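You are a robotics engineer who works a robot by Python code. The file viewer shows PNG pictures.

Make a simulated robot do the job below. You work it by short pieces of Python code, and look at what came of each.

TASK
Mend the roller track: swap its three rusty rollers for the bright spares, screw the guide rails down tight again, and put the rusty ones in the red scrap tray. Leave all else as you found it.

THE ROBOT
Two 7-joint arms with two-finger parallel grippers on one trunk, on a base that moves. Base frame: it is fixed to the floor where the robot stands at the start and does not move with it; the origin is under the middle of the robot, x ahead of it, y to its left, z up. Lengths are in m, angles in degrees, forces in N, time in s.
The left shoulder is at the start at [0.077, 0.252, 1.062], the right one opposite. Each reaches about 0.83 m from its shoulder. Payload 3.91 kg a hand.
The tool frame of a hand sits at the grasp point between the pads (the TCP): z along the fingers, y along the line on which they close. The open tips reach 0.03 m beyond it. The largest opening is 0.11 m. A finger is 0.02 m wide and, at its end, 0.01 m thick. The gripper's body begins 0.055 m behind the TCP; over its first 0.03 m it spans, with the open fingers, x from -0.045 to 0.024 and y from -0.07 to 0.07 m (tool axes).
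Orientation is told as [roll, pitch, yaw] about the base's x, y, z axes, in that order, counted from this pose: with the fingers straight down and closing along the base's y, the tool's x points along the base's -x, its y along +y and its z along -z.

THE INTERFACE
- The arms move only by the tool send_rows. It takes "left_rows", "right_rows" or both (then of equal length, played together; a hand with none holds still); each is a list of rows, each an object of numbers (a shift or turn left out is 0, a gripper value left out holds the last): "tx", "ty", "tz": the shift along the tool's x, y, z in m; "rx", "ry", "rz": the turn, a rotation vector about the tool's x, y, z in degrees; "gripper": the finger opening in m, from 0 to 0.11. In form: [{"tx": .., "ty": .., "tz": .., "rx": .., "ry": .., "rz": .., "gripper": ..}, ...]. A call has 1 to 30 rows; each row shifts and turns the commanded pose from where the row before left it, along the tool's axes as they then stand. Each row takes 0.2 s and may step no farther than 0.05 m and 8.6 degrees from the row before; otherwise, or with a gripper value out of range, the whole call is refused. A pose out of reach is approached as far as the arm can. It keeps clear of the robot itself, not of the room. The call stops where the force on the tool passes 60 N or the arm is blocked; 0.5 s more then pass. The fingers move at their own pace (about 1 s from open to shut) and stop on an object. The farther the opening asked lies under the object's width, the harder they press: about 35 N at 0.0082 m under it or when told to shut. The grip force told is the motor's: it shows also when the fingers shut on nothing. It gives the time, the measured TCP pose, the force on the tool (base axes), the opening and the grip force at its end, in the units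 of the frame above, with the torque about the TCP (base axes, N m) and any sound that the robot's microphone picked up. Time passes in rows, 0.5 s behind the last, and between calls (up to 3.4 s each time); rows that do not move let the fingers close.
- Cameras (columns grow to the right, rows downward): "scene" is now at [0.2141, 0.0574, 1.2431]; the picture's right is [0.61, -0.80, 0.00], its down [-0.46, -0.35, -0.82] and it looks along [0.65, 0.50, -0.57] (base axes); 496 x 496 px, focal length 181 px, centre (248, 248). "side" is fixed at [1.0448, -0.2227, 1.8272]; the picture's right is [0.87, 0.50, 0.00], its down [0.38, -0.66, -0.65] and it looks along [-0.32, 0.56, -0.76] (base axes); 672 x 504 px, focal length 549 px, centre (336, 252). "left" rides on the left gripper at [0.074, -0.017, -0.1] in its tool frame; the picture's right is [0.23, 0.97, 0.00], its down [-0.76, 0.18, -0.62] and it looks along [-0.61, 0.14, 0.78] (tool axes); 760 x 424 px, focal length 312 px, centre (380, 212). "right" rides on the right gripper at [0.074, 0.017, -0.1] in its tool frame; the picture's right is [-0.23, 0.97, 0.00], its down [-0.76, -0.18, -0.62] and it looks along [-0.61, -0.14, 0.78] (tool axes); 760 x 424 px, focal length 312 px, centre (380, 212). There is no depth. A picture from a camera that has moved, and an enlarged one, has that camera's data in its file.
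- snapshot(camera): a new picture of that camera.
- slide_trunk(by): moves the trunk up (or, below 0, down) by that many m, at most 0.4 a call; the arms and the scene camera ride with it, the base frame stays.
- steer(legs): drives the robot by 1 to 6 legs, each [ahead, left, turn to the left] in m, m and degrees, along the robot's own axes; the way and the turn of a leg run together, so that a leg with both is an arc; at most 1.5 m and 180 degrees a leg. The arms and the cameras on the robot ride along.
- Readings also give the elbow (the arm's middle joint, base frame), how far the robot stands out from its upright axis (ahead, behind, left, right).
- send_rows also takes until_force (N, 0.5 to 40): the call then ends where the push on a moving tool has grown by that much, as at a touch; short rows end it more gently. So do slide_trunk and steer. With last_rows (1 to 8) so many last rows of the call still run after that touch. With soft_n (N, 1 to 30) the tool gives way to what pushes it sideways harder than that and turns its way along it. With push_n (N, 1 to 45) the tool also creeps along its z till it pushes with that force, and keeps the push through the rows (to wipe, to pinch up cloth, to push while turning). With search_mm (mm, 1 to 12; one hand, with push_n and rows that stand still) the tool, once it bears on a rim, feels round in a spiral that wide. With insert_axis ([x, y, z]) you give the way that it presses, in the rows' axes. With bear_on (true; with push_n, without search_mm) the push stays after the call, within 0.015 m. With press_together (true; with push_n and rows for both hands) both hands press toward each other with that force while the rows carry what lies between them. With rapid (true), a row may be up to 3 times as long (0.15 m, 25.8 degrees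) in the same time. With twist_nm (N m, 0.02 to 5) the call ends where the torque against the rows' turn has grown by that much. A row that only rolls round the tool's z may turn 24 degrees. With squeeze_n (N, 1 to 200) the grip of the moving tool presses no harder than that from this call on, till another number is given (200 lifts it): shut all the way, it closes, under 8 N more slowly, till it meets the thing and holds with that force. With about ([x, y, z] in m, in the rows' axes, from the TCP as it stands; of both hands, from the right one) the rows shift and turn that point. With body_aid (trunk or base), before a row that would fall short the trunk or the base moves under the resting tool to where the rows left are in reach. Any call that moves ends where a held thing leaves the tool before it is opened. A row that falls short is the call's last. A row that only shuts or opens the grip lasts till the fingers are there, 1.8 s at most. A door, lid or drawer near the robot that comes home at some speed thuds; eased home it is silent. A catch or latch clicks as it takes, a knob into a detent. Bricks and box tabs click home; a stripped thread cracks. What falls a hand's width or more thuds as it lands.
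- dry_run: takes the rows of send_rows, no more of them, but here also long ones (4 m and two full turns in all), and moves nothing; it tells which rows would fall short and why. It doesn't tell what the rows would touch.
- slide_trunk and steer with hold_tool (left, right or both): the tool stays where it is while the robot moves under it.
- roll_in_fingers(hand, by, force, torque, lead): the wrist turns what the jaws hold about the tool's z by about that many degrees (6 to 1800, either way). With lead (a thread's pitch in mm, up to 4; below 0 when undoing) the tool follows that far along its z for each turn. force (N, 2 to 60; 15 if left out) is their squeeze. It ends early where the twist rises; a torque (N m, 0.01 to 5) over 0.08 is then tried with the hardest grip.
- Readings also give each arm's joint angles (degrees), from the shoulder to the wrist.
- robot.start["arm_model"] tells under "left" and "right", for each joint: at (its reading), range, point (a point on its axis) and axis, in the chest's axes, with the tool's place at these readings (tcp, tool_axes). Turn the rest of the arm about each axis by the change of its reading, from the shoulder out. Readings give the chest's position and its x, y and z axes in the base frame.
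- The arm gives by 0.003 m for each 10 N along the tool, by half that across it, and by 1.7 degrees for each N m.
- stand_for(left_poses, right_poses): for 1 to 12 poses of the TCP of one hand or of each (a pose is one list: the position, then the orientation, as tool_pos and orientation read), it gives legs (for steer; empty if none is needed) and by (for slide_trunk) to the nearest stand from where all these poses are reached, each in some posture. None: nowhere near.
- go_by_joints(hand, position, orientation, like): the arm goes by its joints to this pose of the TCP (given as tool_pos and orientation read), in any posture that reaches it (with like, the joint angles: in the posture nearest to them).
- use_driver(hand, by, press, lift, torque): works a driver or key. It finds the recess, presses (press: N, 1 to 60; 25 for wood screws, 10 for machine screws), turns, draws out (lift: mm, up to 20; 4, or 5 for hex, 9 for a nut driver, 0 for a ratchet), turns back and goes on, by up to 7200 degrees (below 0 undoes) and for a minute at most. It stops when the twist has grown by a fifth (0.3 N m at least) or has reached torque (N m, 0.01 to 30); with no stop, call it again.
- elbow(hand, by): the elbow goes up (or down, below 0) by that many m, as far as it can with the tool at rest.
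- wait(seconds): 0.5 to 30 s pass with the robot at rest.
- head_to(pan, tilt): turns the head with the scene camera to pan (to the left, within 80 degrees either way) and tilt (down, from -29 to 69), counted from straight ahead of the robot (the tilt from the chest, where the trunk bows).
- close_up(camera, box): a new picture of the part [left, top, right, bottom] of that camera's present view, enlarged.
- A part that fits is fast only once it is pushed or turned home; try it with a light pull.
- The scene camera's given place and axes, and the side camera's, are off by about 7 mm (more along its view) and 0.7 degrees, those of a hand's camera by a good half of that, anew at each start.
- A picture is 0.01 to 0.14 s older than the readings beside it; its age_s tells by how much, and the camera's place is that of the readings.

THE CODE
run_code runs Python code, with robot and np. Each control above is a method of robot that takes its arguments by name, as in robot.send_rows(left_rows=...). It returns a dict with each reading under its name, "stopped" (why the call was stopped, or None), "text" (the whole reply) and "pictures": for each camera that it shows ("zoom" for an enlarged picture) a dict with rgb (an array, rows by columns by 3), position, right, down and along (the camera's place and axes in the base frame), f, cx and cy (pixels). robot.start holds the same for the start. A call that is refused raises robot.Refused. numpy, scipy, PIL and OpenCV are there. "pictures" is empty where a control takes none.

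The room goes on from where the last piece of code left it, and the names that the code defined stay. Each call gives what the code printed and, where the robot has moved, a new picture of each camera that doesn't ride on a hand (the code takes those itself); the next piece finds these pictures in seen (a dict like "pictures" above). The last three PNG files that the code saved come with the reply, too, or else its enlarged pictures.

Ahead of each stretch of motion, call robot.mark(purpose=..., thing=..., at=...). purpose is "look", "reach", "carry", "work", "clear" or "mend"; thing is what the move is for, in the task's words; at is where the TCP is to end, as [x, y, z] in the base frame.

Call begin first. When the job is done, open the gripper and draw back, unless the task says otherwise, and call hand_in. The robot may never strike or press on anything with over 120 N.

Request:
begin()

```text
The code runs in /workdir/runs/start0.
clock: 0.0
left_tool_pos: [0.3272, 0.3332, 1.1302]
left_orientation: [0.0, 0.0, -0.1]
left_ft_force: [-0.2, -0.3, -0.6]
left_moment: [-0.01, 0.0, -0.04]
left_width: 0.11
left_finger_force: 0.1
left_joint angles: [31.4, 119.8, 37.2, 120.7, -45.5, 100.7, -134.5]
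left_elbow: [0.1065, 0.5307, 1.2449]
right_tool_pos: [0.4668, -0.0328, 1.1254]
right_orientation: [0.0, 0.0, 0.0]
right_ft_force: [0.6, -0.1, 0.2]
right_moment: [0.0, -0.04, -0.01]
right_width: 0.1101
right_finger_force: 0.1
right_joint angles: [140.6, 12.7, -69.3, 85.0, -72.6, 115.2, -100.5]
right_elbow: [0.386, -0.2987, 1.1767]
trunk travel left (down, up): [-0.325, 0.189]
robot x, y, heading: [0.0008, 0.0039, 0.1]
stands out: [0.511, 0.311, 0.612, 0.371]
chest position: [0.0599, 0.0005, 1.0731]
chest axes: [[0.8457, 0.0, -0.5337], [0.0, 1.0, 0.0], [0.5337, 0.0, 0.8457]]
head pan, tilt: [37.3, 34.9]
at 0 s; pictures: scene, side
```

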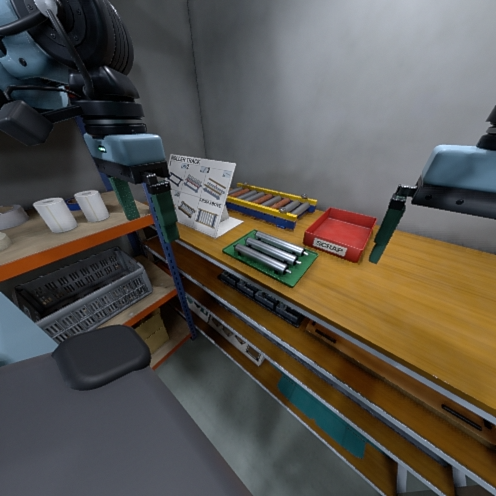

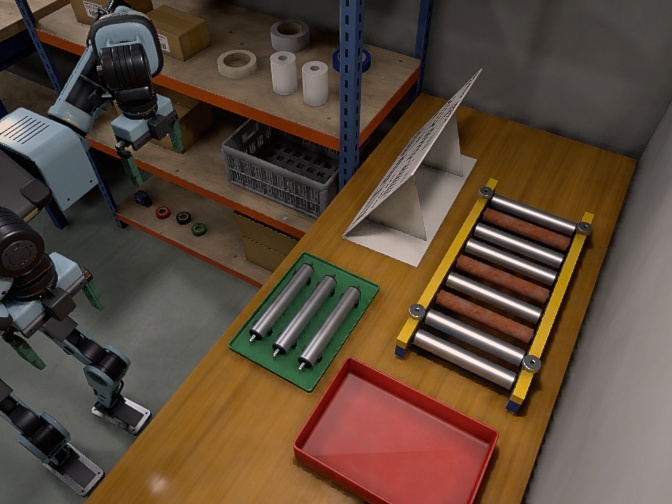

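```python
print(robot.start.keys())
for k,v in robot.start['pictures'].items():
    print(k,{a:b for a,b in v.items() if a!='rgb'})
print(robot.start['arm_model'])
r=robot.close_up(camera='scene',box=[160,145,250,245])
r2=robot.close_up(camera='side',box=[380,165,610,425])
r3=robot.close_up(camera='side',box=[215,235,395,400])
print(r['text'])
```

```text
dict_keys(['stopped', 'text', 'clock', 'left_tool_pos', 'left_orientation', 'left_ft_force', 'left_moment', 'left_width', 'left_finger_force', 'left_joint angles', 'left_elbow', 'right_tool_pos', 'right_orientation', 'right_ft_force', 'right_moment', 'right_width', 'right_finger_force', 'right_joint angles', 'right_elbow', 'trunk travel left (down, up)', 'robot x, y, heading', 'stands out', 'chest position', 'chest axes', 'head pan, tilt', 'pictures', 'arm_model'])
scene {'position': array([0.2141, 0.0574, 1.2431]), 'right': array([ 0.606 , -0.7955,  0.    ]), 'down': array([-0.4554, -0.3469, -0.8199]), 'along': array([ 0.6522,  0.4968, -0.5725]), 'f': 181.3, 'cx': 248.0, 'cy': 248.0, 'age_s': 0.098}
right {'position': array([ 0.3916, -0.0156,  1.2237]), 'right': array([ 2.275e-01,  9.738e-01, -7.000e-04]), 'down': array([ 0.7613, -0.1775,  0.6237]), 'along': array([ 0.6072, -0.1425, -0.7816]), 'f': 312.4, 'cx': 380.0, 'cy': 212.0, 'age_s': 0.122}
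left {'position': array([0.2553, 0.3168, 1.2324]), 'right': array([-0.228 ,  0.9737, -0.0012]), 'down': array([0.7611, 0.179 , 0.6235]), 'along': array([ 0.6072,  0.1414, -0.7819]), 'f': 312.4, 'cx': 380.0, 'cy': 212.0, 'age_s': 0.119}
side {'position': array([ 1.0448, -0.2227,  1.8272]), 'right': array([0.8683, 0.496 , 0.    ]), 'down': array([ 0.3781, -0.6619, -0.6473]), 'along': array([-0.321 ,  0.562 , -0.7623]), 'f': 549.2, 'cx': 336.0, 'cy': 252.0, 'age_s': 0.122}
{'left': {'at': [31.38, 119.78, 37.15, 120.7, -45.52, 100.74, -134.45], 'range': [[-66.0, 170.0], [-23.0, 147.0], [-147.0, 147.0], [2.0, 144.0], [-164.0, 164.0], [-115.0, 115.0], [-172.0, 172.0]], 'point': [[0.02, 0.182, 0.0], [0.02, 0.252, 0.0], [-0.0058, 0.3387, 0.0423], [-0.0538, 0.5318, 0.167], [-0.0068, 0.4807, 0.2428], [0.094, 0.3343, 0.3525], [0.1233, 0.3343, 0.3059]], 'axis': [[0.0, -1.0, 0.0], [0.8538, 0.0, 0.5206], [0.2586, -0.8679, -0.4241], [0.8758, 0.3959, -0.2762], [-0.4825, 0.7011, -0.5251], [0.6035, 0.7006, 0.3808], [-0.5337, 0.0001, 0.8457]], 'slides': [False, False, False, False, False, False, False], 'tcp': [0.1954, 0.3342, 0.1918], 'tool_axes': [[-0.8457, -0.0003, -0.5337], [-0.0002, 1.0, -0.0003], [0.5337, -0.0001, -0.8457]]}, 'right': {'at': [140.56, 12.73, -69.29, 85.05, -72.64, 115.16, -100.46], 'range': [[-66.0, 170.0], [-23.0, 147.0], [-147.0, 147.0], [2.0, 144.0], [-164.0, 164.0], [-115.0, 115.0], [-172.0, 172.0]], 'point': [[0.02, -0.182, 0.0], [0.02, -0.252, 0.0], [0.0819, -0.274, 0.0752], [0.222, -0.298, 0.2622], [0.2322, -0.2195, 0.3277], [0.2138, -0.0335, 0.4212], [0.2432, -0.0335, 0.3747]], 'axis': [[0.0, -1.0, 0.0], [0.7723, 0.0, -0.6353], [0.6197, -0.2204, 0.7533], [-0.7719, -0.3449, 0.5341], [-0.0881, 0.8899, 0.4475], [-0.8313, 0.1818, -0.5252], [0.5342, 0.0002, -0.8454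]], 'slides': [False, False, False, False, False, False, False], 'tcp': [0.3153, -0.0335, 0.2606], 'tool_axes': [[-0.8454, 0.0003, -0.5342], [0.0002, 1.0, 0.0003], [0.5342, 0.0002, -0.8454]]}}
4.96 times; it has an f, cx and cy of its own
at 0 s; pictures: 002_zoom.png, 003_zoom.png, 004_zoom.png
```

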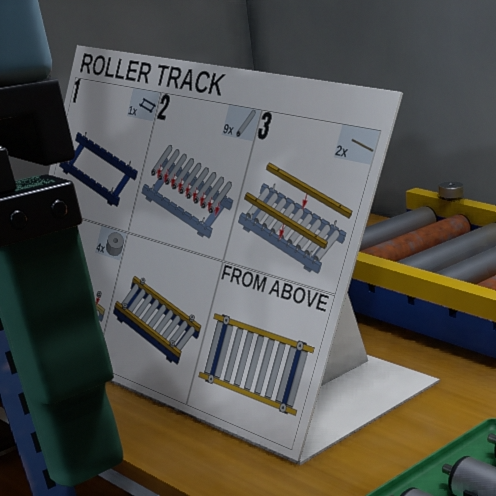

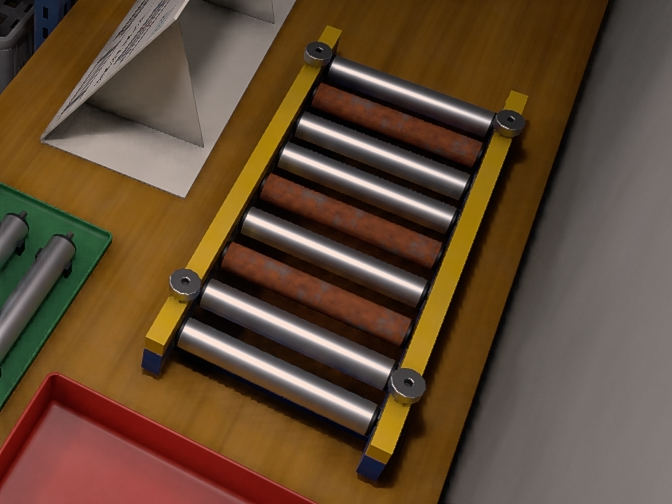

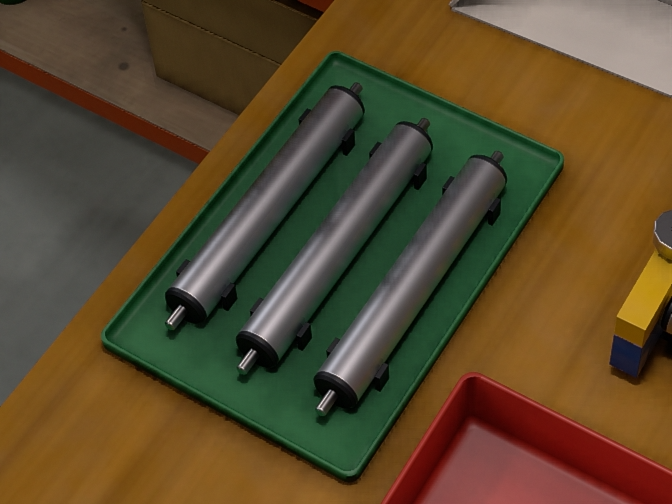

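```python
from PIL import Image
import os
def save(p,name):
    Image.fromarray(p['rgb']).save(name)
def snap(cam):
    r=robot.snapshot(camera=cam)
    return r['pictures'][cam]
def zoom(cam,box):
    r=robot.close_up(camera=cam,box=box)
    return r['pictures']['zoom']
L=snap('left');R=snap('right')
save(L,'L.png');save(R,'R.png')
z=zoom('scene',[215,170,325,240]);save(z,'z.png')
print(os.getcwd())
```

```text
/workdir/runs/start0
at 0 s; pictures: L.png, R.png, z.png
```

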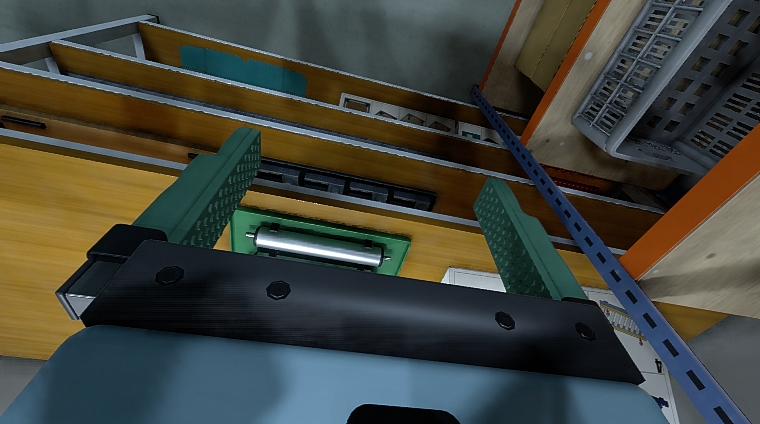

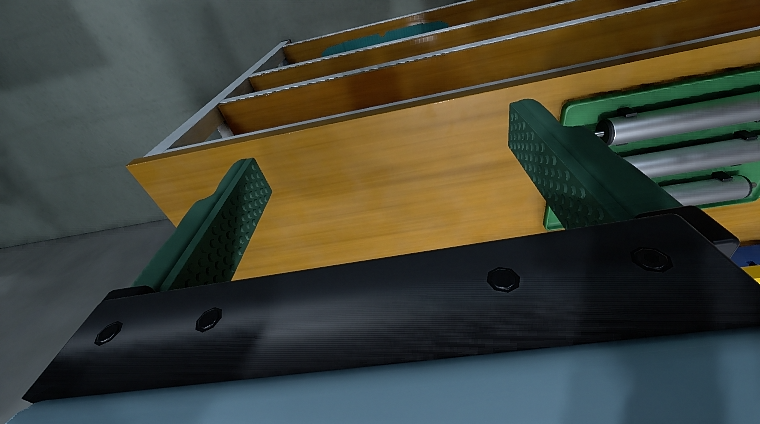

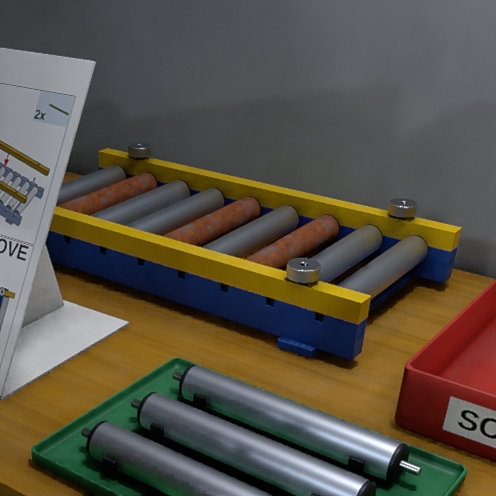

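```python
Z={}
Z['s1']=zoom('side',[385,290,465,370]);
Z['s2']=zoom('side',[490,335,570,415]);
Z['s3']=zoom('side',[465,165,605,255]);
for k in Z: save(Z[k],k+'.png'); print(k,{a:b for a,b in Z[k].items() if a!='rgb'},Z[k]['rgb'].shape)
```

```text
s1 {'position': array([ 1.0448, -0.2227,  1.8272]), 'right': array([0.8683, 0.496 , 0.    ]), 'down': array([ 0.3781, -0.6619, -0.6473]), 'along': array([-0.321 ,  0.562 , -0.7623]), 'f': 3459.8, 'cx': -224.7, 'cy': -239.4, 'age_s': 0.122} (504, 672, 3)
s2 {'position': array([ 1.0448, -0.2227,  1.8272]), 'right': array([0.8683, 0.496 , 0.    ]), 'down': array([ 0.3781, -0.6619, -0.6473]), 'along': array([-0.321 ,  0.562 , -0.7623]), 'f': 3459.8, 'cx': -886.2, 'cy': -522.9, 'age_s': 0.122} (504, 672, 3)
s3 {'position': array([ 1.0448, -0.2227,  1.8272]), 'right': array([0.8683, 0.496 , 0.    ]), 'down': array([ 0.3781, -0.6619, -0.6473]), 'along': array([-0.321 ,  0.562 , -0.7623]), 'f': 2636.1, 'cx': -619.2, 'cy': 453.6, 'age_s': 0.122} (504, 672, 3)
at 0 s; pictures: s1.png, s2.png, s3.png
```

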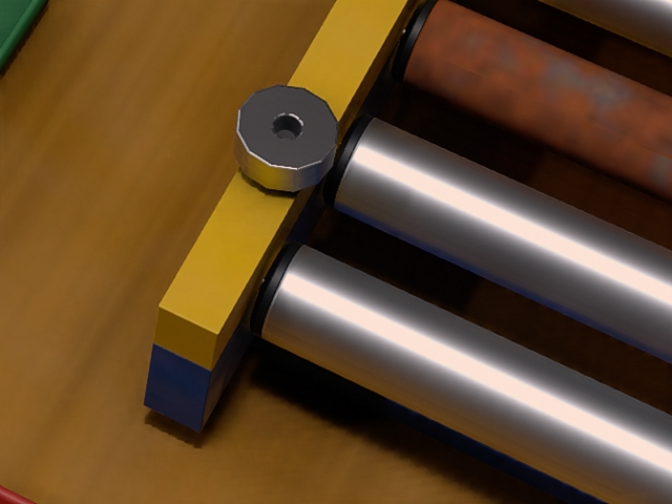

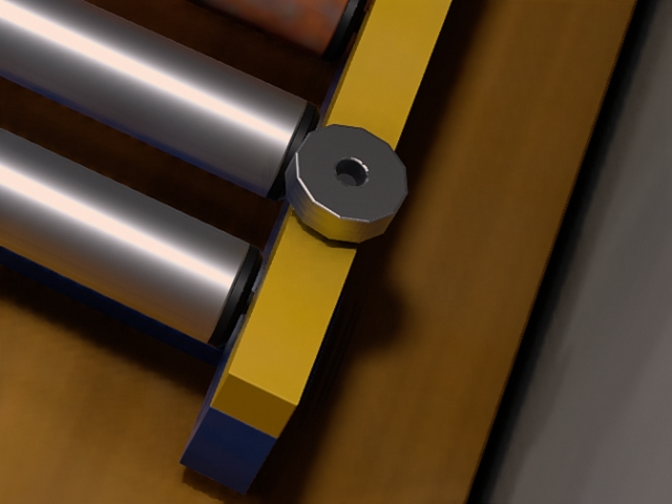

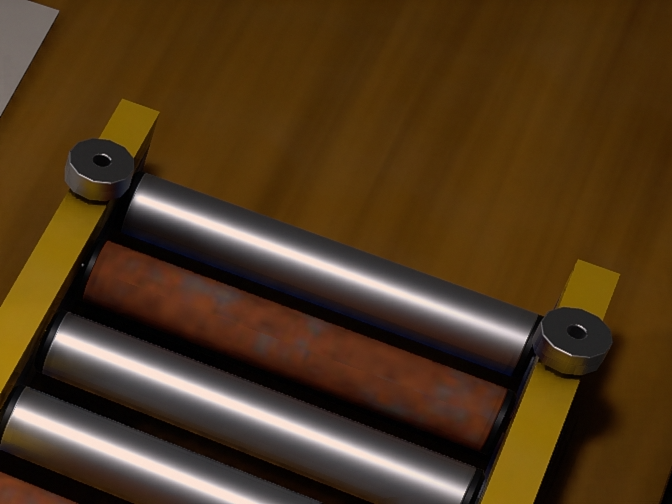

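```python
Z['c1']=zoom('scene',[262,200,322,260]);
Z['c2']=zoom('scene',[222,175,282,235]);
Z['c3']=zoom('scene',[215,195,385,295]);
for k in ['c1','c2','c3']: save(Z[k],k+'.png'); print(k,{a:b for a,b in Z[k].items() if a!='rgb'},Z[k]['rgb'].shape)
```

```text
c1 {'position': array([0.2141, 0.0574, 1.2431]), 'right': array([ 0.606 , -0.7955,  0.    ]), 'down': array([-0.4554, -0.3469, -0.8199]), 'along': array([ 0.6522,  0.4968, -0.5725]), 'f': 1498.4, 'cx': -115.7, 'cy': 396.8, 'age_s': 0.098} (496, 496, 3)
c2 {'position': array([0.2141, 0.0574, 1.2431]), 'right': array([ 0.606 , -0.7955,  0.    ]), 'down': array([-0.4554, -0.3469, -0.8199]), 'along': array([ 0.6522,  0.4968, -0.5725]), 'f': 1498.4, 'cx': 214.9, 'cy': 603.5, 'age_s': 0.098} (496, 496, 3)
c3 {'position': array([0.2141, 0.0574, 1.2431]), 'right': array([ 0.606 , -0.7955,  0.    ]), 'down': array([-0.4554, -0.3469, -0.8199]), 'along': array([ 0.6522,  0.4968, -0.5725]), 'f': 528.9, 'cx': 96.3, 'cy': 256.8, 'age_s': 0.098} (496, 496, 3)
at 0 s; pictures: c1.png, c2.png, c3.png
```

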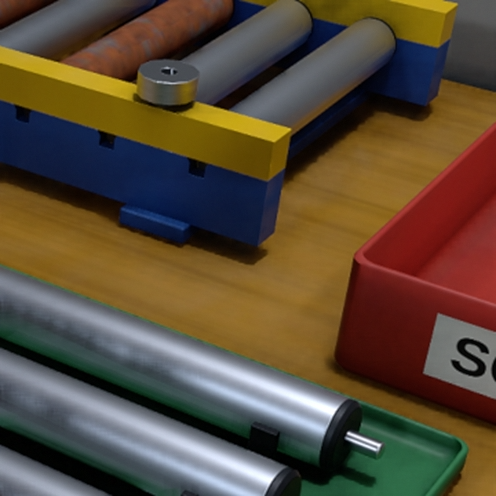

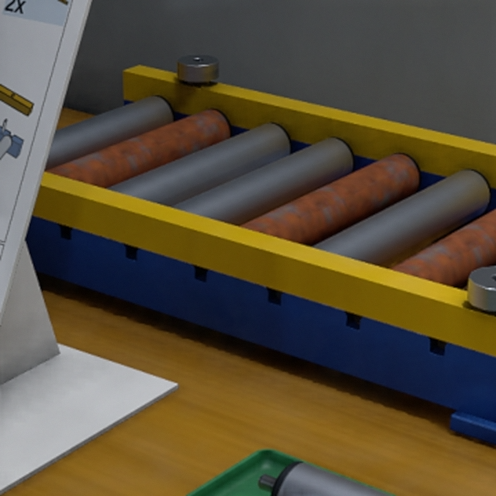

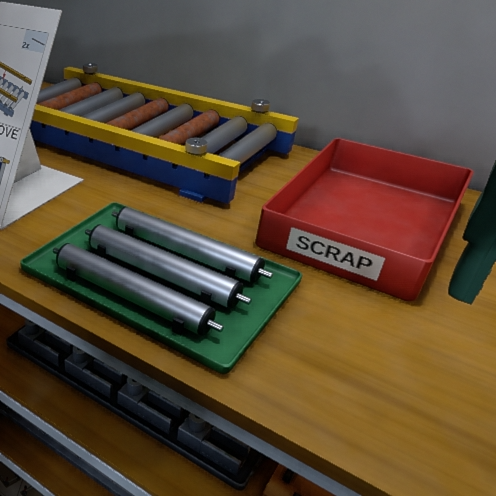

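```python
np.set_printoptions(precision=4,suppress=True,linewidth=150)
def ray(p,u,v):
    d=p['along']+p['right']*(u-p['cx'])/p['f']+p['down']*(v-p['cy'])/p['f']
    return np.array(p['position']),d/np.linalg.norm(d)
def tri(*obs):
    A=np.zeros((3,3));b=np.zeros(3);rs=[]
    for p,u,v in obs:
        o,d=ray(p,u,v);M=np.eye(3)-np.outer(d,d);A+=M;b+=M@o;rs.append((o,M))
    x=np.linalg.solve(A,b)
    return x,[round(float(np.linalg.norm(M@(x-o))),4) for o,M in rs]
def onz(p,u,v,z):
    o,d=ray(p,u,v);return o+d*(z-o[2])/d[2]
def proj(p,x):
    d=np.array(x)-p['position'];w=d@p['along']
    return np.array([p['cx']+p['f']*(d@p['right'])/w,p['cy']+p['f']*(d@p['down'])/w])
S0=robot.start['pictures']['side'];C0=robot.start['pictures']['scene']
print('nut near-right',tri((Z['s1'],287,126),(Z['c1'],169,70)))
print('nut far-right',tri((Z['s2'],351,172),(Z['c3'],261,101.5)))
print('nut far-left',tri((Z['s3'],577,331),(Z['c2'],198,59)))
print('rail near end top outer',tri((Z['s1'],160,305),(Z['c1'],273,139)))
print('rail near end top inner',tri((Z['s1'],217,334),(Z['c1'],291,127)))
print('rail near end bottom outer',tri((Z['s1'],154,343),(Z['c1'],268,181)))
print('blue near end bottom outer',tri((Z['s1'],144,405),(Z['c1'],257,247)))
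print('rail far end top inner',tri((Z['s2'],229,373),(Z['c1'],445,10)))
print('rail far left top inner',tri((Z['s3'],579,260),(Z['c2'],124,70)))
print('scrap corner',tri((S0,351,359),(Z['c1'],357,257)))
print('scrap corner',tri((S0,499,432),(Z['c3'],335,139)))
print('scrap corner',tri((S0,293,445),(Z['c3'],432,262)))
print('green corner',tri((S0,380,286),(Z['c3'],116,203)))
print('green corner',tri((S0,229,346),(Z['c3'],225,369)))
print('green corner',tri((S0,312,391),(Z['c3'],302,273)))
print('green corner',tri((S0,305,251),(Z['c3'],19,264)))
print('card corner',tri((S0,416,265),(Z['c2'],178,384)))
```

```text
nut near-right (array([0.8817, 0.3817, 0.9397]), [0.0002, 0.0002])
nut far-right (array([1.11  , 0.3805, 0.9385]), [0.0006, 0.0006])
nut far-left (array([1.1127, 0.7611, 0.9413]), [0.004, 0.004])
rail near end top outer (array([0.8719, 0.3157, 0.9228]), [0.0013, 0.0013])
rail near end top inner (array([0.8912, 0.3151, 0.9225]), [0.0011, 0.0011])
rail near end bottom outer (array([0.872 , 0.3153, 0.9003]), [0.0007, 0.0007])
blue near end bottom outer (array([0.872 , 0.3154, 0.8624]), [0.0008, 0.0008])
rail far end top inner (array([1.1001, 0.3136, 0.9221]), [0.0005, 0.0005])
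rail far left top inner (array([1.1038, 0.8263, 0.9248]), [0.0044, 0.0044])
scrap corner (array([0.8127, 0.243 , 0.9067]), [0.0027, 0.0027])
scrap corner (array([1.1021, 0.2431, 0.9059]), [0.0003, 0.0003])
scrap corner (array([0.8073, 0.0489, 0.9088]), [0.002, 0.002])
green corner (array([0.772 , 0.4475, 0.8655]), [0.0016, 0.0016])
green corner (array([0.5732, 0.1713, 0.8603]), [0.0038, 0.0038])
green corner (array([0.7703, 0.168 , 0.8619]), [0.002, 0.002])
green corner (array([0.5762, 0.4534, 0.8643]), [0.0008, 0.0008])
card corner (array([0.8147, 0.544 , 0.8587]), [0.003, 0.003])
at 0 s; pictures: none, as the robot has not moved
```

```python
zt=0.857
for n,(u,v) in dict(edge1=(100,485),edge2=(222,335),edge3=(330,210),edgeend=(420,95),backend=(638,160),back2=(522,500),card_fl=(343,237),card_br=(416,265),card_bl=(477,159)).items():
    print(n,onz(S0,u,v,zt))
print('card top right',tri((S0,413,176),(C0,160+404/4.96-0.0,145+92/4.96)))
Z['card']=zoom('scene',[160,145,250,245])
print({a:b for a,b in Z['card'].items() if a!='rgb'})
print('card top right',tri((S0,413,176),(Z['card'],404,92)))
print('card top left',tri((S0,481,69),(Z['card'],78,45)))
print('card bottom right',tri((S0,343,237),(Z['card'],300,462)))
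Z['room']=zoom('side',[0,0,440,330]); save(Z['room'],'a.png')
Z['room2']=zoom('scene',[0,130,260,390]); save(Z['room2'],'b.png')
```

```text
edge1 [ 0.5454 -0.159   0.857 ]
edge2 [0.5439 0.1823 0.857 ]
edge3 [0.5556 0.6038 0.857 ]
edgeend [0.5468 1.1674 0.857 ]
backend [1.183  1.1804 0.857 ]
back2 [1.1771 0.1739 0.857 ]
card_fl [0.6275 0.5413 0.857 ]
card_br [0.8133 0.5491 0.857 ]
card_bl [0.8038 0.9686 0.857 ]
card top right (array([0.7842, 0.5285, 1.119 ]), [0.0072, 0.0072])
{'position': array([0.2141, 0.0574, 1.2431]), 'right': array([ 0.606 , -0.7955,  0.    ]), 'down': array([-0.4554, -0.3469, -0.8199]), 'along': array([ 0.6522,  0.4968, -0.5725]), 'f': 899.1, 'cx': 461.3, 'cy': 510.9, 'age_s': 0.098}
card top right (array([0.7785, 0.543 , 1.1136]), [0.001, 0.001])
card top left (array([0.7662, 0.9537, 1.1176]), [0.0055, 0.0055])
card bottom right (array([0.6287, 0.5388, 0.8584]), [0.0011, 0.0011])
at 0 s; pictures: a.png, b.png
```

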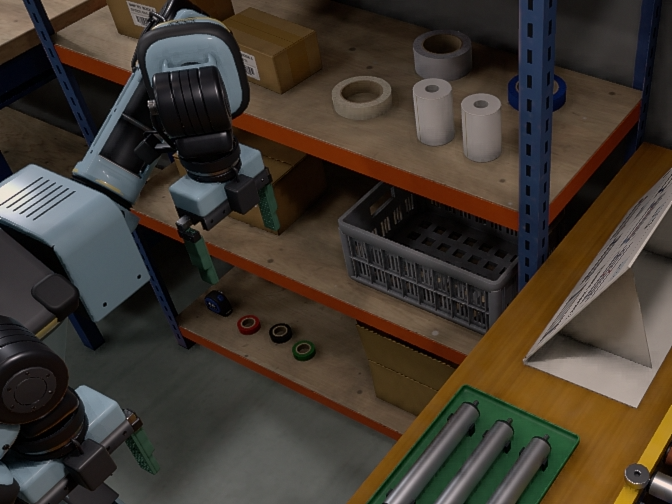

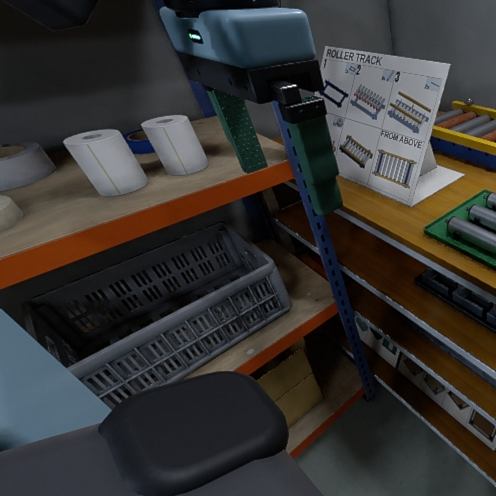

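```python
print('shelf corner',tri((Z['room'],520,217),(Z['room2'],290,165)))
print('roll1 top',tri((Z['room'],432,88),(Z['room2'],93,136)))
print('roll2 top',tri((Z['room'],481,103),(Z['room2'],165,120)))
nuts={'NR':[0.8817,0.3817,0.933],'FR':[1.11,0.3805,0.933],'NL':[0.883,0.761,0.933],'FL':[1.1115,0.761,0.933]}
def sf(**k):
    try:
        r=robot.stand_for(**k); return r['text'] if isinstance(r,dict) and 'text' in r else r
    except Exception as e: return 'ERR '+str(e)
for yaw in (0,-45,-90,45,90):
    for n,p in nuts.items():
        print(yaw,n,'L',sf(left_poses=[p+[0,0,yaw]]))
        print(yaw,n,'R',sf(right_poses=[p+[0,0,yaw]]))
```

```text
shelf corner (array([0.5026, 0.7498, 0.9422]), [0.0034, 0.0034])
roll1 top (array([0.2677, 0.859 , 1.0503]), [0.0061, 0.0061])
roll2 top (array([0.3648, 0.8611, 1.05  ]), [0.0057, 0.0057])
0 NR L legs: [[0.225, 0.0, 0.0], [0.0, 0.0, -30.0]]
by: 0.0
0 NR R legs: [[0.225, 0.375, 0.0], [0.0, 0.0, 30.0]]
by: 0.0
0 FR L legs: None
by: None
0 FR R legs: None
by: None
0 NL L legs: [[0.225, 0.375, 0.0], [0.0, 0.0, -30.0]]
by: 0.0
0 NL R legs: [[0.225, 0.375, 0.0], [0.0, 0.0, 90.0]]
by: 0.0
0 FL L legs: None
by: None
0 FL R legs: None
by: None
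-45 NR L legs: [[0.225, 0.0, 0.0], [0.0, 0.0, -30.0]]
by: 0.0
-45 NR R legs: [[0.225, 0.375, 0.0], [0.0, 0.0, 30.0]]
by: 0.0
-45 FR L legs: None
by: None
-45 FR R legs: None
by: None
-45 NL L legs: [[0.225, 0.375, 0.0], [0.0, 0.0, -30.0]]
by: 0.0
-45 NL R legs: [[0.225, 0.375, 0.0], [0.0, 0.0, 90.0]]
by: 0.0
-45 FL L legs: None
by: None
-45 FL R legs: None
by: None
-90 NR L legs: [[0.225, 0.0, 0.0], [0.0, 0.0, -30.0]]
by: 0.0
-90 NR R legs: [[0.225, 0.375, 0.0], [0.0, 0.0, 30.0]]
by: 0.0
-90 FR L legs: None
by: None
-90 FR R legs: None
by: None
-90 NL L legs: [[0.225, 0.375, 0.0], [0.0, 0.0, -30.0]]
by: 0.0
-90 NL R legs: [[0.225, 0.375, 0.0], [0.0, 0.0, 90.0]]
by: 0.0
-90 FL L legs: None
by: None
-90 FL R legs: None
by: None
45 NR L legs: [[0.225, 0.0, 0.0], [0.0, 0.0, -30.0]]
by: 0.0
45 NR R legs: [[0.225, 0.375, 0.0], [0.0, 0.0, 30.0]]
by: 0.0
45 FR L legs: None
by: None
45 FR R legs: None
by: None
45 NL L legs: [[0.225, 0.375, 0.0], [0.0, 0.0, -30.0]]
by: 0.0
45 NL R legs: [[0.225, 0.375, 0.0], [0.0, 0.0, 90.0]]
by: 0.0
45 FL L legs: None
by: None
45 FL R legs: None
by: None
90 NR L legs: [[0.225, 0.0, 0.0], [0.0, 0.0, -30.0]]
by: 0.0
90 NR R legs: [[0.225, 0.375, 0.0], [0.0, 0.0, 30.0]]
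by: 0.0
90 FR L legs: None
by: None
90 FR R legs: None
by: None
90 NL L legs: [[0.225, 0.375, 0.0], [0.0, 0.0, -30.0]]
by: 0.0
90 NL R legs: [[0.225, 0.375, 0.0], [0.0, 0.0, 90.0]]
by: 0.0
90 FL L legs: None
by: None
90 FL R legs: None
by: None
at 0 s; pictures: scene, side
```

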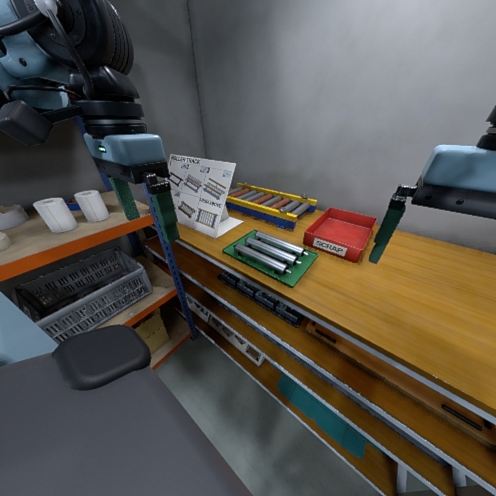

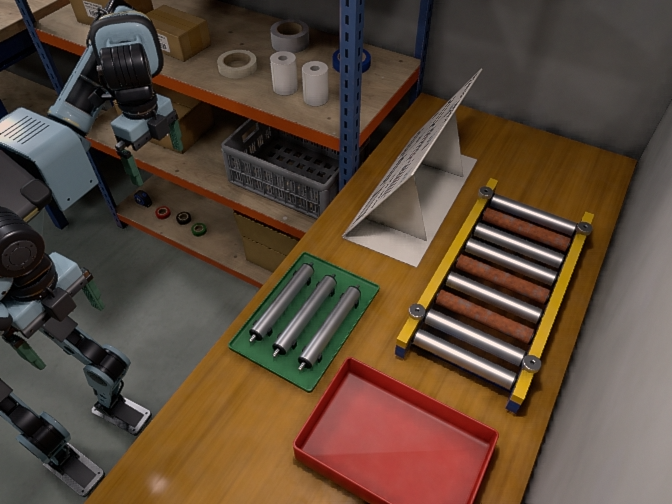

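```python
import time
t=time.time()
for x in (0.92,0.96,1.0,1.04,1.08,1.11):
    print(x,'L',sf(left_poses=[[x,0.38,0.935,0,0,0]]).replace('\n',' '),'| R',sf(right_poses=[[x,0.38,0.935,0,0,0]]).replace('\n',' '))
for pit in (-10,-20,-30,-45,-60):
    print(pit,'FR L',sf(left_poses=[[1.11,0.38,0.935,0,pit,0]]).replace('\n',' '),'| R',sf(right_poses=[[1.11,0.38,0.935,0,pit,0]]).replace('\n',' '))
    print(pit,'FL L',sf(left_poses=[[1.11,0.76,0.935,0,pit,0]]).replace('\n',' '),'| R',sf(right_poses=[[1.11,0.76,0.935,0,pit,0]]).replace('\n',' '))
print('free', sf(left_poses=[[0.3,-1.5,0.935,0,0,0]]))
print(time.time()-t)
```

```text
0.92 L legs: [[0.225, 0.15, 0.0], [0.0, 0.0, -30.0]] by: 0.0 | R legs: [[0.225, 0.225, 0.0], [0.0, 0.0, 60.0]] by: 0.0
0.96 L legs: [[0.225, 0.15, 0.0], [0.0, 0.0, -60.0]] by: 0.0 | R legs: [[0.225, 0.3, 0.0], [0.0, 0.0, 60.0]] by: 0.0
1.0 L legs: [[0.225, 0.3, 0.0], [0.0, 0.0, -60.0]] by: 0.0 | R legs: [[0.225, 0.375, 0.0], [0.0, 0.0, 60.0]] by: 0.0
1.04 L legs: [[0.225, 0.3, 0.0], [0.0, 0.0, -60.0]] by: 0.0 | R legs: [[0.225, 0.375, 0.0], [0.0, 0.0, 60.0]] by: 0.0
1.08 L legs: [[0.225, 0.3, 0.0], [0.0, 0.0, -60.0]] by: 0.0 | R legs: [[0.225, 0.375, 0.0], [0.0, 0.0, 60.0]] by: 0.0
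1.11 L legs: None by: None | R legs: None by: None
-10 FR L legs: [[0.225, 0.3, 0.0], [0.0, 0.0, -60.0]] by: 0.0 | R legs: [[0.225, 0.375, 0.0], [0.0, 0.0, 60.0]] by: 0.0
-10 FL L legs: None by: None | R legs: None by: None
-20 FR L legs: [[0.225, 0.3, 0.0], [0.0, 0.0, -60.0]] by: 0.0 | R legs: [[0.225, 0.375, 0.0], [0.0, 0.0, 60.0]] by: 0.0
-20 FL L legs: None by: None | R legs: None by: None
-30 FR L legs: [[0.225, 0.3, 0.0], [0.0, 0.0, -60.0]] by: 0.0 | R legs: [[0.225, 0.375, 0.0], [0.0, 0.0, 60.0]] by: 0.0
-30 FL L legs: [[0.225, 0.45, 0.0], [0.0, 0.0, -60.0]] by: 0.0 | R legs: [[0.225, 0.45, 0.0], [0.0, 0.0, 90.0]] by: 0.0
-45 FR L legs: [[0.225, 0.225, 0.0], [0.0, 0.0, -60.0]] by: 0.0 | R legs: [[0.225, 0.3, 0.0], [0.0, 0.0, 60.0]] by: 0.0
-45 FL L legs: [[0.225, 0.45, 0.0], [0.0, 0.0, -30.0]] by: 0.0 | R legs: [[0.225, 0.45, 0.0], [0.0, 0.0, 90.0]] by: 0.0
-60 FR L legs: [[0.225, 0.15, 0.0], [0.0, 0.0, -30.0]] by: -0.1 | R legs: [[0.225, 0.225, 0.0], [0.0, 0.0, 60.0]] by: 0.0
-60 FL L legs: [[0.225, 0.45, 0.0], [0.0, 0.0, -30.0]] by: -0.1 | R legs: [[0.225, 0.45, 0.0], [0.0, 0.0, 90.0]] by: 0.0
free legs: [[0.45, -1.2, 0.0], [0.0, 0.0, 60.0]]
by: 0.0
10.844701290130615
at 0 s; pictures: scene, side
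```

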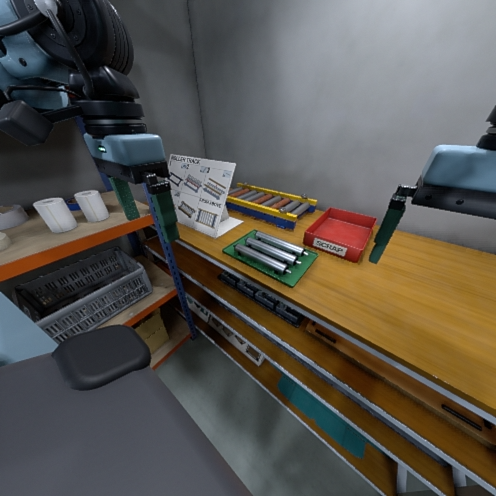

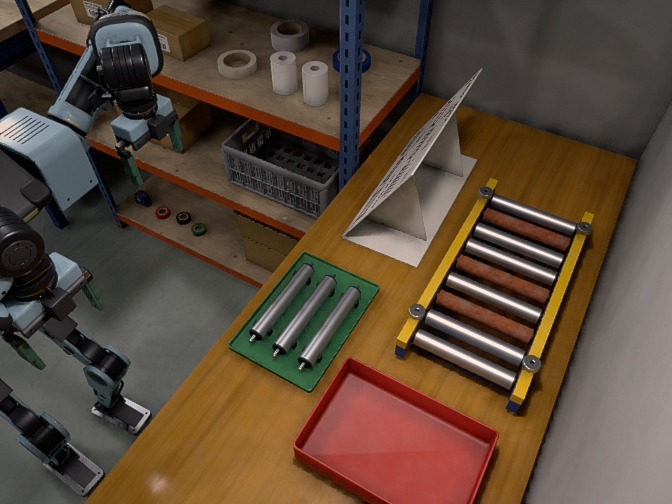

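```python
Z['rob']=zoom('side',[0,240,260,504]); save(Z['rob'],'a.png')
Z['rob2']=zoom('side',[0,0,260,300]); save(Z['rob2'],'b.png')
for n,(u,v) in dict(toeL1=(150,412),toeL2=(137,432),heelL=(95,408),toeR1=(104,474),toeR2=(86,495)).items():
    print(n,onz(S0,u,v,0.02))
print(robot.dry_run(left_rows=[dict(tx=-0.783,ty=0.047,tz=0.195)])['text'])
```

```text
toeL1 [0.0852 0.1597 0.02  ]
toeL2 [0.0958 0.0839 0.02  ]
heelL [-0.091   0.0759  0.02  ]
toeR1 [ 0.1006 -0.0728  0.02  ]
toeR2 [ 0.0988 -0.148   0.02  ]
left hand would fall short: row 1 (row 1: joint 2 at its end (1 is at the shoulder); short by 0.481 m and 0.0 degrees; no clear posture reaches the last pose from here; it does with the base 0.6 m ahead and 0.0 to the left; with body_aid the robot looks for a place from which the rows are in reach)
at 0 s; pictures: scene, side, a.png, b.png
```

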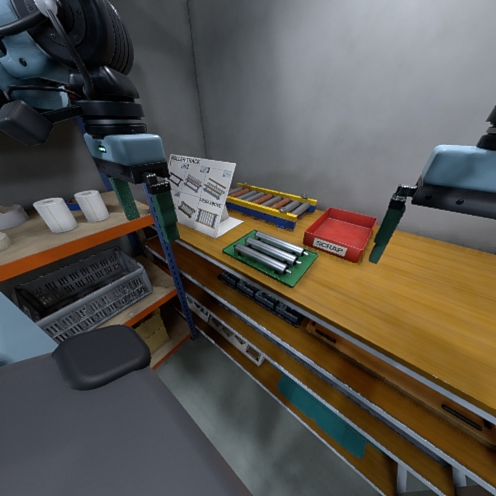

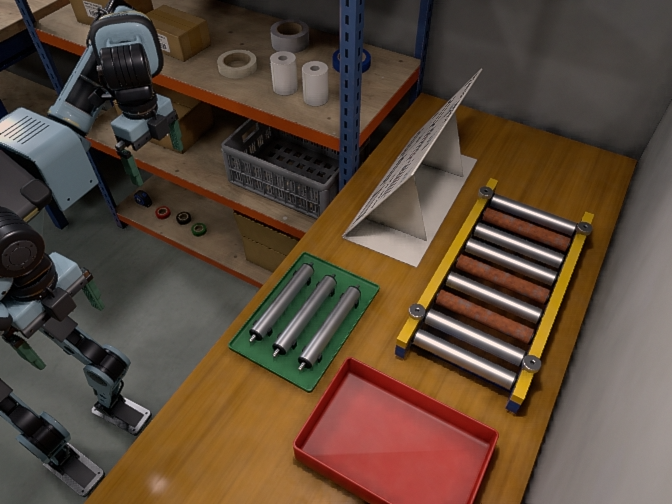

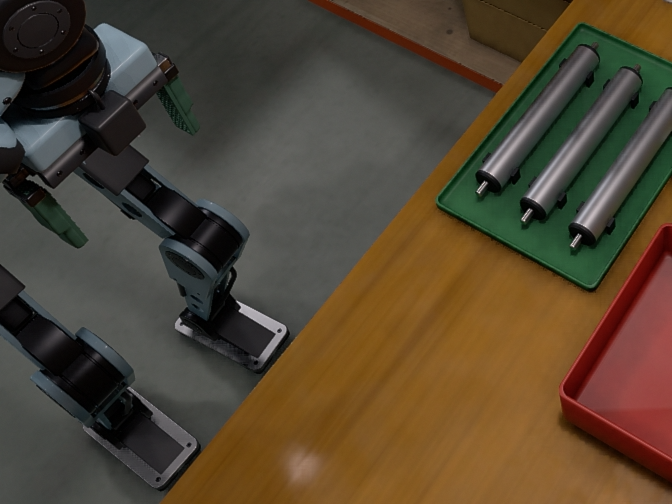

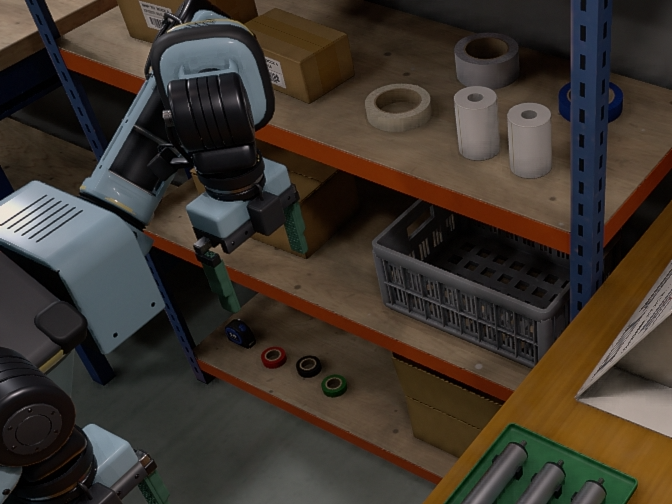

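```python
def gam(p,name,g=0.6):
    a=(255*(p['rgb']/255.)**g).astype(np.uint8); Image.fromarray(a).save(name)
Z['w1']=zoom('side',[512,40,672,240]); gam(Z['w1'],'a.png',0.5)
Z['w2']=zoom('scene',[160,60,280,200]); gam(Z['w2'],'b.png',0.7)
Z['w3']=zoom('side',[320,50,520,280]); gam(Z['w3'],'c.png',0.8)
```

```text
at 0 s; pictures: a.png, b.png, c.png
```

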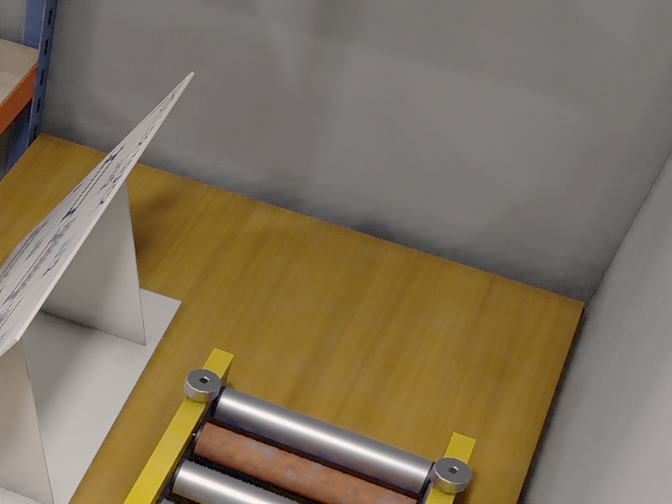

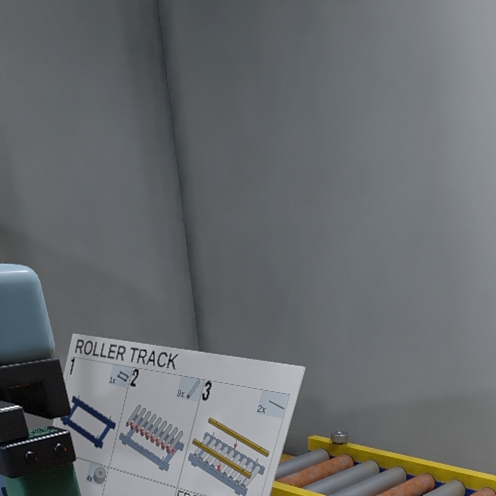

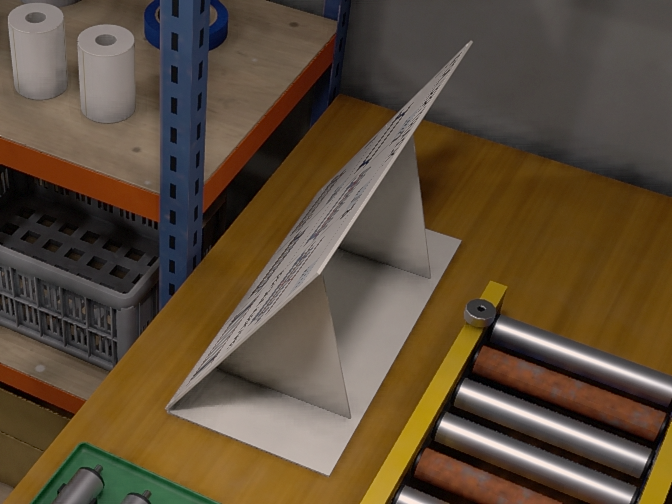

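```python
def vline(obs):
    A=[];b=[]
    for p,u,v in obs:
        o,d=ray(p,u,v);n=np.array([-d[1],d[0]]);n/=np.linalg.norm(n);A.append(n);b.append(n@o[:2])
    return np.linalg.lstsq(np.array(A),np.array(b),rcond=None)[0]
print('wall corner',vline([(Z['w1'],590,300),(Z['w1'],668,162),(Z['w2'],160,10),(Z['w2'],198,340)]))
print('bench corner',onz(Z['w1'],584,304,zt))
print('fin1',onz(Z['w3'],350,418,zt),'fin2',onz(Z['w3'],430,278,zt), onz(Z['w3'],331,474,zt),onz(Z['w3'],461,240,zt))
print('post',vline([(Z['w3'],161,10),(Z['w3'],161,290),(Z['room2'],279,130),(Z['room2'],363,395)]),vline([(Z['w3'],191,10),(Z['w3'],186,270),(Z['room2'],290,130),(Z['room2'],371,395)]))
o,d=ray(S0,80,340); print('knee',o+d*(0.12-o[1])/d[1])

from scipy.spatial.transform import Rotation as Ro
from scipy.optimize import least_squares
AM=robot.start['arm_model']
def fk(hand,q,full=False):
    m=AM[hand];R=np.eye(3);t=np.zeros(3);pts=[];axs=[]
    for i in range(7):
        p=np.array(m['point'][i]);a=np.array(m['axis'][i]);a=a/np.linalg.norm(a)
        pts.append(R@p+t);axs.append(R@a)
        Ri=Ro.from_rotvec(a*np.radians(q[i]-m['at'][i])).as_matrix()
        t=t+R@(p-Ri@p);R=R@Ri
    T=np.array(m['tool_axes']).T
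    if full: return R@np.array(m['tcp'])+t,R@T,np.array(pts),np.array(axs)
    return R@np.array(m['tcp'])+t,R@T
st=robot.start
Cc=np.array(st['chest axes']).T;pc=np.array(st['chest position'])
p,R,pts,axs=fk('left',st['left_joint angles'],True)
print(Cc@p+pc,Cc@R,(Cc@pts.T).T+pc)
print(np.array(AM['left']['tool_axes']))
```

```text
wall corner [1.1861 1.1783]
bench corner [1.1814 1.1764 0.857 ]
fin1 [0.8042 0.6285 0.857 ] fin2 [0.797 0.882 0.857] [0.8183 0.5475 0.857 ] [0.8048 0.9666 0.857 ]
post [0.5008 0.7504] [0.5292 0.7614]
knee [0.0305 0.12   0.5066]
[0.3275 0.3344 1.1313] [[-1.      0.001   0.0014]
 [ 0.0011  1.     -0.0005]
 [-0.0014 -0.0005 -1.    ]] [[0.0768 0.1825 1.0624]
 [0.0768 0.2525 1.0624]
 [0.0776 0.3392 1.112 ]
 [0.1035 0.5322 1.2432]
 [0.1836 0.4811 1.2823]
 [0.3273 0.3346 1.3213]
 [0.3273 0.3346 1.2663]]
[[-0.8457 -0.0003 -0.5337]
 [-0.0002  1.     -0.0003]
 [ 0.5337 -0.0001 -0.8457]]
at 0 s; pictures: none, as the robot has not moved
```

```python
Z['g1']=zoom('side',[85,60,205,200]); gam(Z['g1'],'a.png',0.7)
Z['g2']=zoom('scene',[0,60,200,260]); gam(Z['g2'],'b.png',0.7)
Z['g3']=zoom('scene',[346,120,496,270]); gam(Z['g3'],'c.png',0.7)
```

```text
at 0 s; pictures: a.png, b.png, c.png
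```

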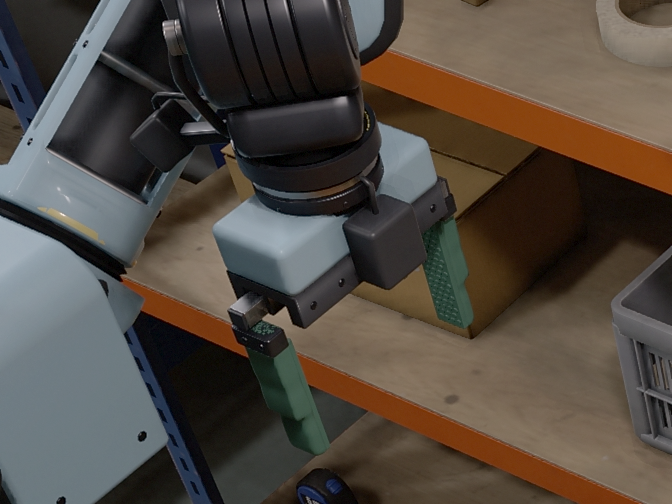

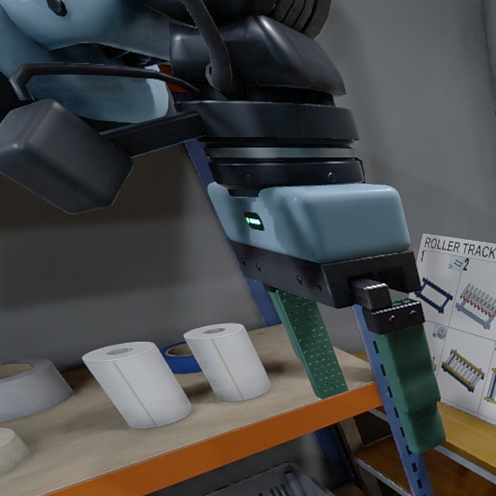

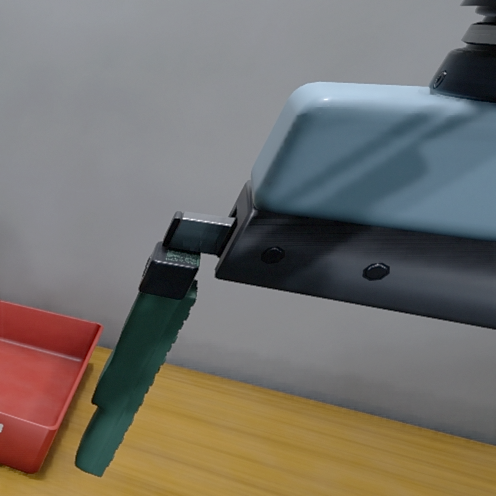

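```python
Rdown=np.diag([-1.,1,-1])
def Rt(roll=0,pitch=0,yaw=0): return Ro.from_euler('xyz',[roll,pitch,yaw],degrees=True).as_matrix()@Rdown
def ik(hand,pos,Rw,pc,Cc,q0,elb=None,w=0.02):
    m=AM[hand];lo=np.array(m['range'])[:,0]+1;hi=np.array(m['range'])[:,1]-1
    pl=Cc.T@(np.array(pos)-pc);Rl=Cc.T@Rw
    q0=np.clip(q0,lo+1e-3,hi-1e-3)
    def f(q):
        p,R,pts,_=fk(hand,q,True)
        r=[p-pl,0.3*Ro.from_matrix(R@Rl.T).as_rotvec()]
        if elb is not None: r.append(w*(Cc@pts[3]+pc-elb))
        else: r.append(1e-5*(q-q0))
        return np.concatenate(r)
    s=least_squares(f,q0,bounds=(lo,hi),max_nfev=60)
    p,R,pts,_=fk(hand,s.x,True)
    return s.x,np.linalg.norm(s.fun[:6]),(Cc@pts.T).T+pc
# obstacles
cardpts=np.array([[0.628+s*(0.150),y,0.858+s*0.257] for s in np.linspace(0,1,12) for y in np.linspace(0.542,0.96,22)])
postpts=np.array([[0.515,0.765,z] for z in np.linspace(0.8,1.9,40)])
def segd(P,a,b):
    ab=b-a;t=np.clip((P-a)@ab/(ab@ab),0,1);return np.min(np.linalg.norm(P-a-t[:,None]*ab,axis=1))
def clear(pts):
    return [round(min(segd(P,pts[1],pts[3]),segd(P,pts[3],pts[5])),3) for P in (cardpts,postpts)]
T={'NR':([0.882,0.382,0.955],0),'FR':([1.11,0.381,0.955],0),'NL':([0.883,0.761,0.955],0),'FL':([1.111,0.761,0.955],0),'rail':([0.882,0.57,0.93],90),'park':([0.838,0.52,0.89],90),'spare':([0.67,0.31,0.90],90),'scrap':([0.95,0.17,0.91],0),'r8':([0.996,0.72,0.915],0)}
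t=time.time()
for (bx,by,th) in [(0.31,0.46,-60),(0.31,0.5,-75)]:
    Cw=Ro.from_euler('z',th,degrees=True).as_matrix();pw=np.array([bx,by,1.262])
    print('stand',bx,by,th,'shoulder',Cw@np.array([0.02,0.252,0])+pw)
    for n,(p,y) in T.items():
        q,e,pts=ik('left',p,Rt(yaw=y),pw,Cw,np.array([60,100,-20,60,0,60,-30.]),elb=np.array([0.8,0.6,1.7]),w=0.01)
        print(n,q.round(0),round(e,4),pts[3].round(2),clear(pts))
print(time.time()-t)
```

```text
stand 0.31 0.46 -60 shoulder [0.5382 0.5687 1.262 ]
NR [ 121.   79. -146.  112.  -94.   64.  -88.] 0.0 [0.86 0.66 1.28] [np.float64(0.136), np.float64(0.196)]
FR [  95.   59. -134.   46.  -58.   65. -141.] 0.0001 [0.87 0.54 1.26] [np.float64(0.145), np.float64(0.198)]
NL [  18.  127.  -95.  111.  -44.   20. -171.] 0.0001 [0.76 0.76 1.43] [np.float64(0.108), np.float64(0.163)]
FL [ 122.  104. -132.   49.  -89.   77. -171.] 0.0092 [0.8  0.77 1.21] [np.float64(0.102), np.float64(0.171)]
rail [-32. 131. -45. 120. -49.   6. -44.] 0.0 [0.83 0.59 1.42] [np.float64(0.104), np.float64(0.198)]
park [ -40.  124.  -29.  124. -118.   16.   30.] 0.0002 [0.85 0.59 1.38] [np.float64(0.063), np.float64(0.198)]
spare [ 105.   40. -146.  128. -112.   47.   60.] 0.0 [0.84 0.44 1.31] [np.float64(0.185), np.float64(0.198)]
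scrap [  95.   33. -142.   55.  -53.   55. -113.] 0.0002 [0.83 0.4  1.26] [np.float64(0.177), np.float64(0.198)]
r8 [   5.  111.  -76.   87.  -38.   31. -171.] 0.0001 [0.82 0.73 1.36] [np.float64(0.171), np.float64(0.181)]
stand 0.31 0.5 -75 shoulder [0.5586 0.5459 1.262 ]
NR [-29. 131. -32. 118. -64.  19. -96.] 0.0 [0.84 0.49 1.43] [np.float64(0.188), np.float64(0.224)]
FR [ 114.   82. -146.   59.  -69.   65. -134.] 0.0 [0.89 0.56 1.27] [np.float64(0.149), np.float64(0.224)]
NL [  39.  137. -121.  112.  -49.   20. -171.] 0.0001 [0.76 0.76 1.43] [np.float64(0.108), np.float64(0.182)]
FL [ 103.  123. -112.   55.  -89.   76. -171.] 0.0083 [0.8  0.77 1.22] [np.float64(0.105), np.float64(0.192)]
rail [ -9. 125. -74. 124. -81.   4. -15.] 0.0 [0.85 0.59 1.43] [np.float64(0.104), np.float64(0.224)]
park [ -20.  118.  -58.  128. -142.   14.   52.] 0.0 [0.87 0.57 1.38] [np.float64(0.066), np.float64(0.224)]
spare [ 104.   59. -146.  133. -118.   54.   64.] 0.0 [0.87 0.44 1.28] [np.float64(0.173), np.float64(0.224)]
scrap [  92.   58. -127.   67.  -74.   59. -101.] 0.0004 [0.87 0.43 1.25] [np.float64(0.159), np.float64(0.224)]
r8 [  43.  120. -116.   90.  -42.   30. -171.] 0.0001 [0.82 0.73 1.36] [np.float64(0.174), np.float64(0.205)]
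4.819330453872681
at 0 s; pictures: none, as the robot has not moved
```

```python
robot.mark(purpose='reach',thing='thumb nuts of the guide rails',at=[0.882,0.382,1.0])
r=robot.slide_trunk(by=0.185)
print(r['text'])
```

```text
clock: 2.8
left_tool_pos: [0.3304, 0.335, 1.3137]
left_orientation: [0.0, 0.1, -0.1]
left_ft_force: [0.5, 0.1, -0.4]
left_moment: [0.01, 0.02, -0.03]
left_width: 0.11
left_finger_force: 0.1
left_joint angles: [-2.4, 127.9, 35.5, 110.6, -48.0, 93.7, -142.1]
left_elbow: [0.075, 0.5045, 1.4645]
right_tool_pos: [0.4686, -0.0326, 1.3088]
right_orientation: [0.1, 0.0, -0.1]
right_ft_force: [-0.4, -0.4, -0.9]
right_moment: [-0.04, 0.07, 0.02]
right_width: 0.1101
right_finger_force: 0.0
right_joint angles: [116.7, 8.6, -73.2, 68.7, -79.2, 114.1, -114.8]
right_elbow: [0.3211, -0.2724, 1.3702]
trunk travel left (down, up): [-0.51, 0.004]
robot x, y, heading: [0.001, 0.0039, 0.1]
stands out: [0.516, 0.28, 0.585, 0.349]
chest position: [-0.0094, 0.001, 1.2586]
chest axes: [[0.9888, -0.0001, -0.1492], [0.0001, 1.0, -0.0002], [0.1492, 0.0001, 0.9888]]
head pan, tilt: [37.3, 34.9]
at 3 s; pictures: scene, side
```

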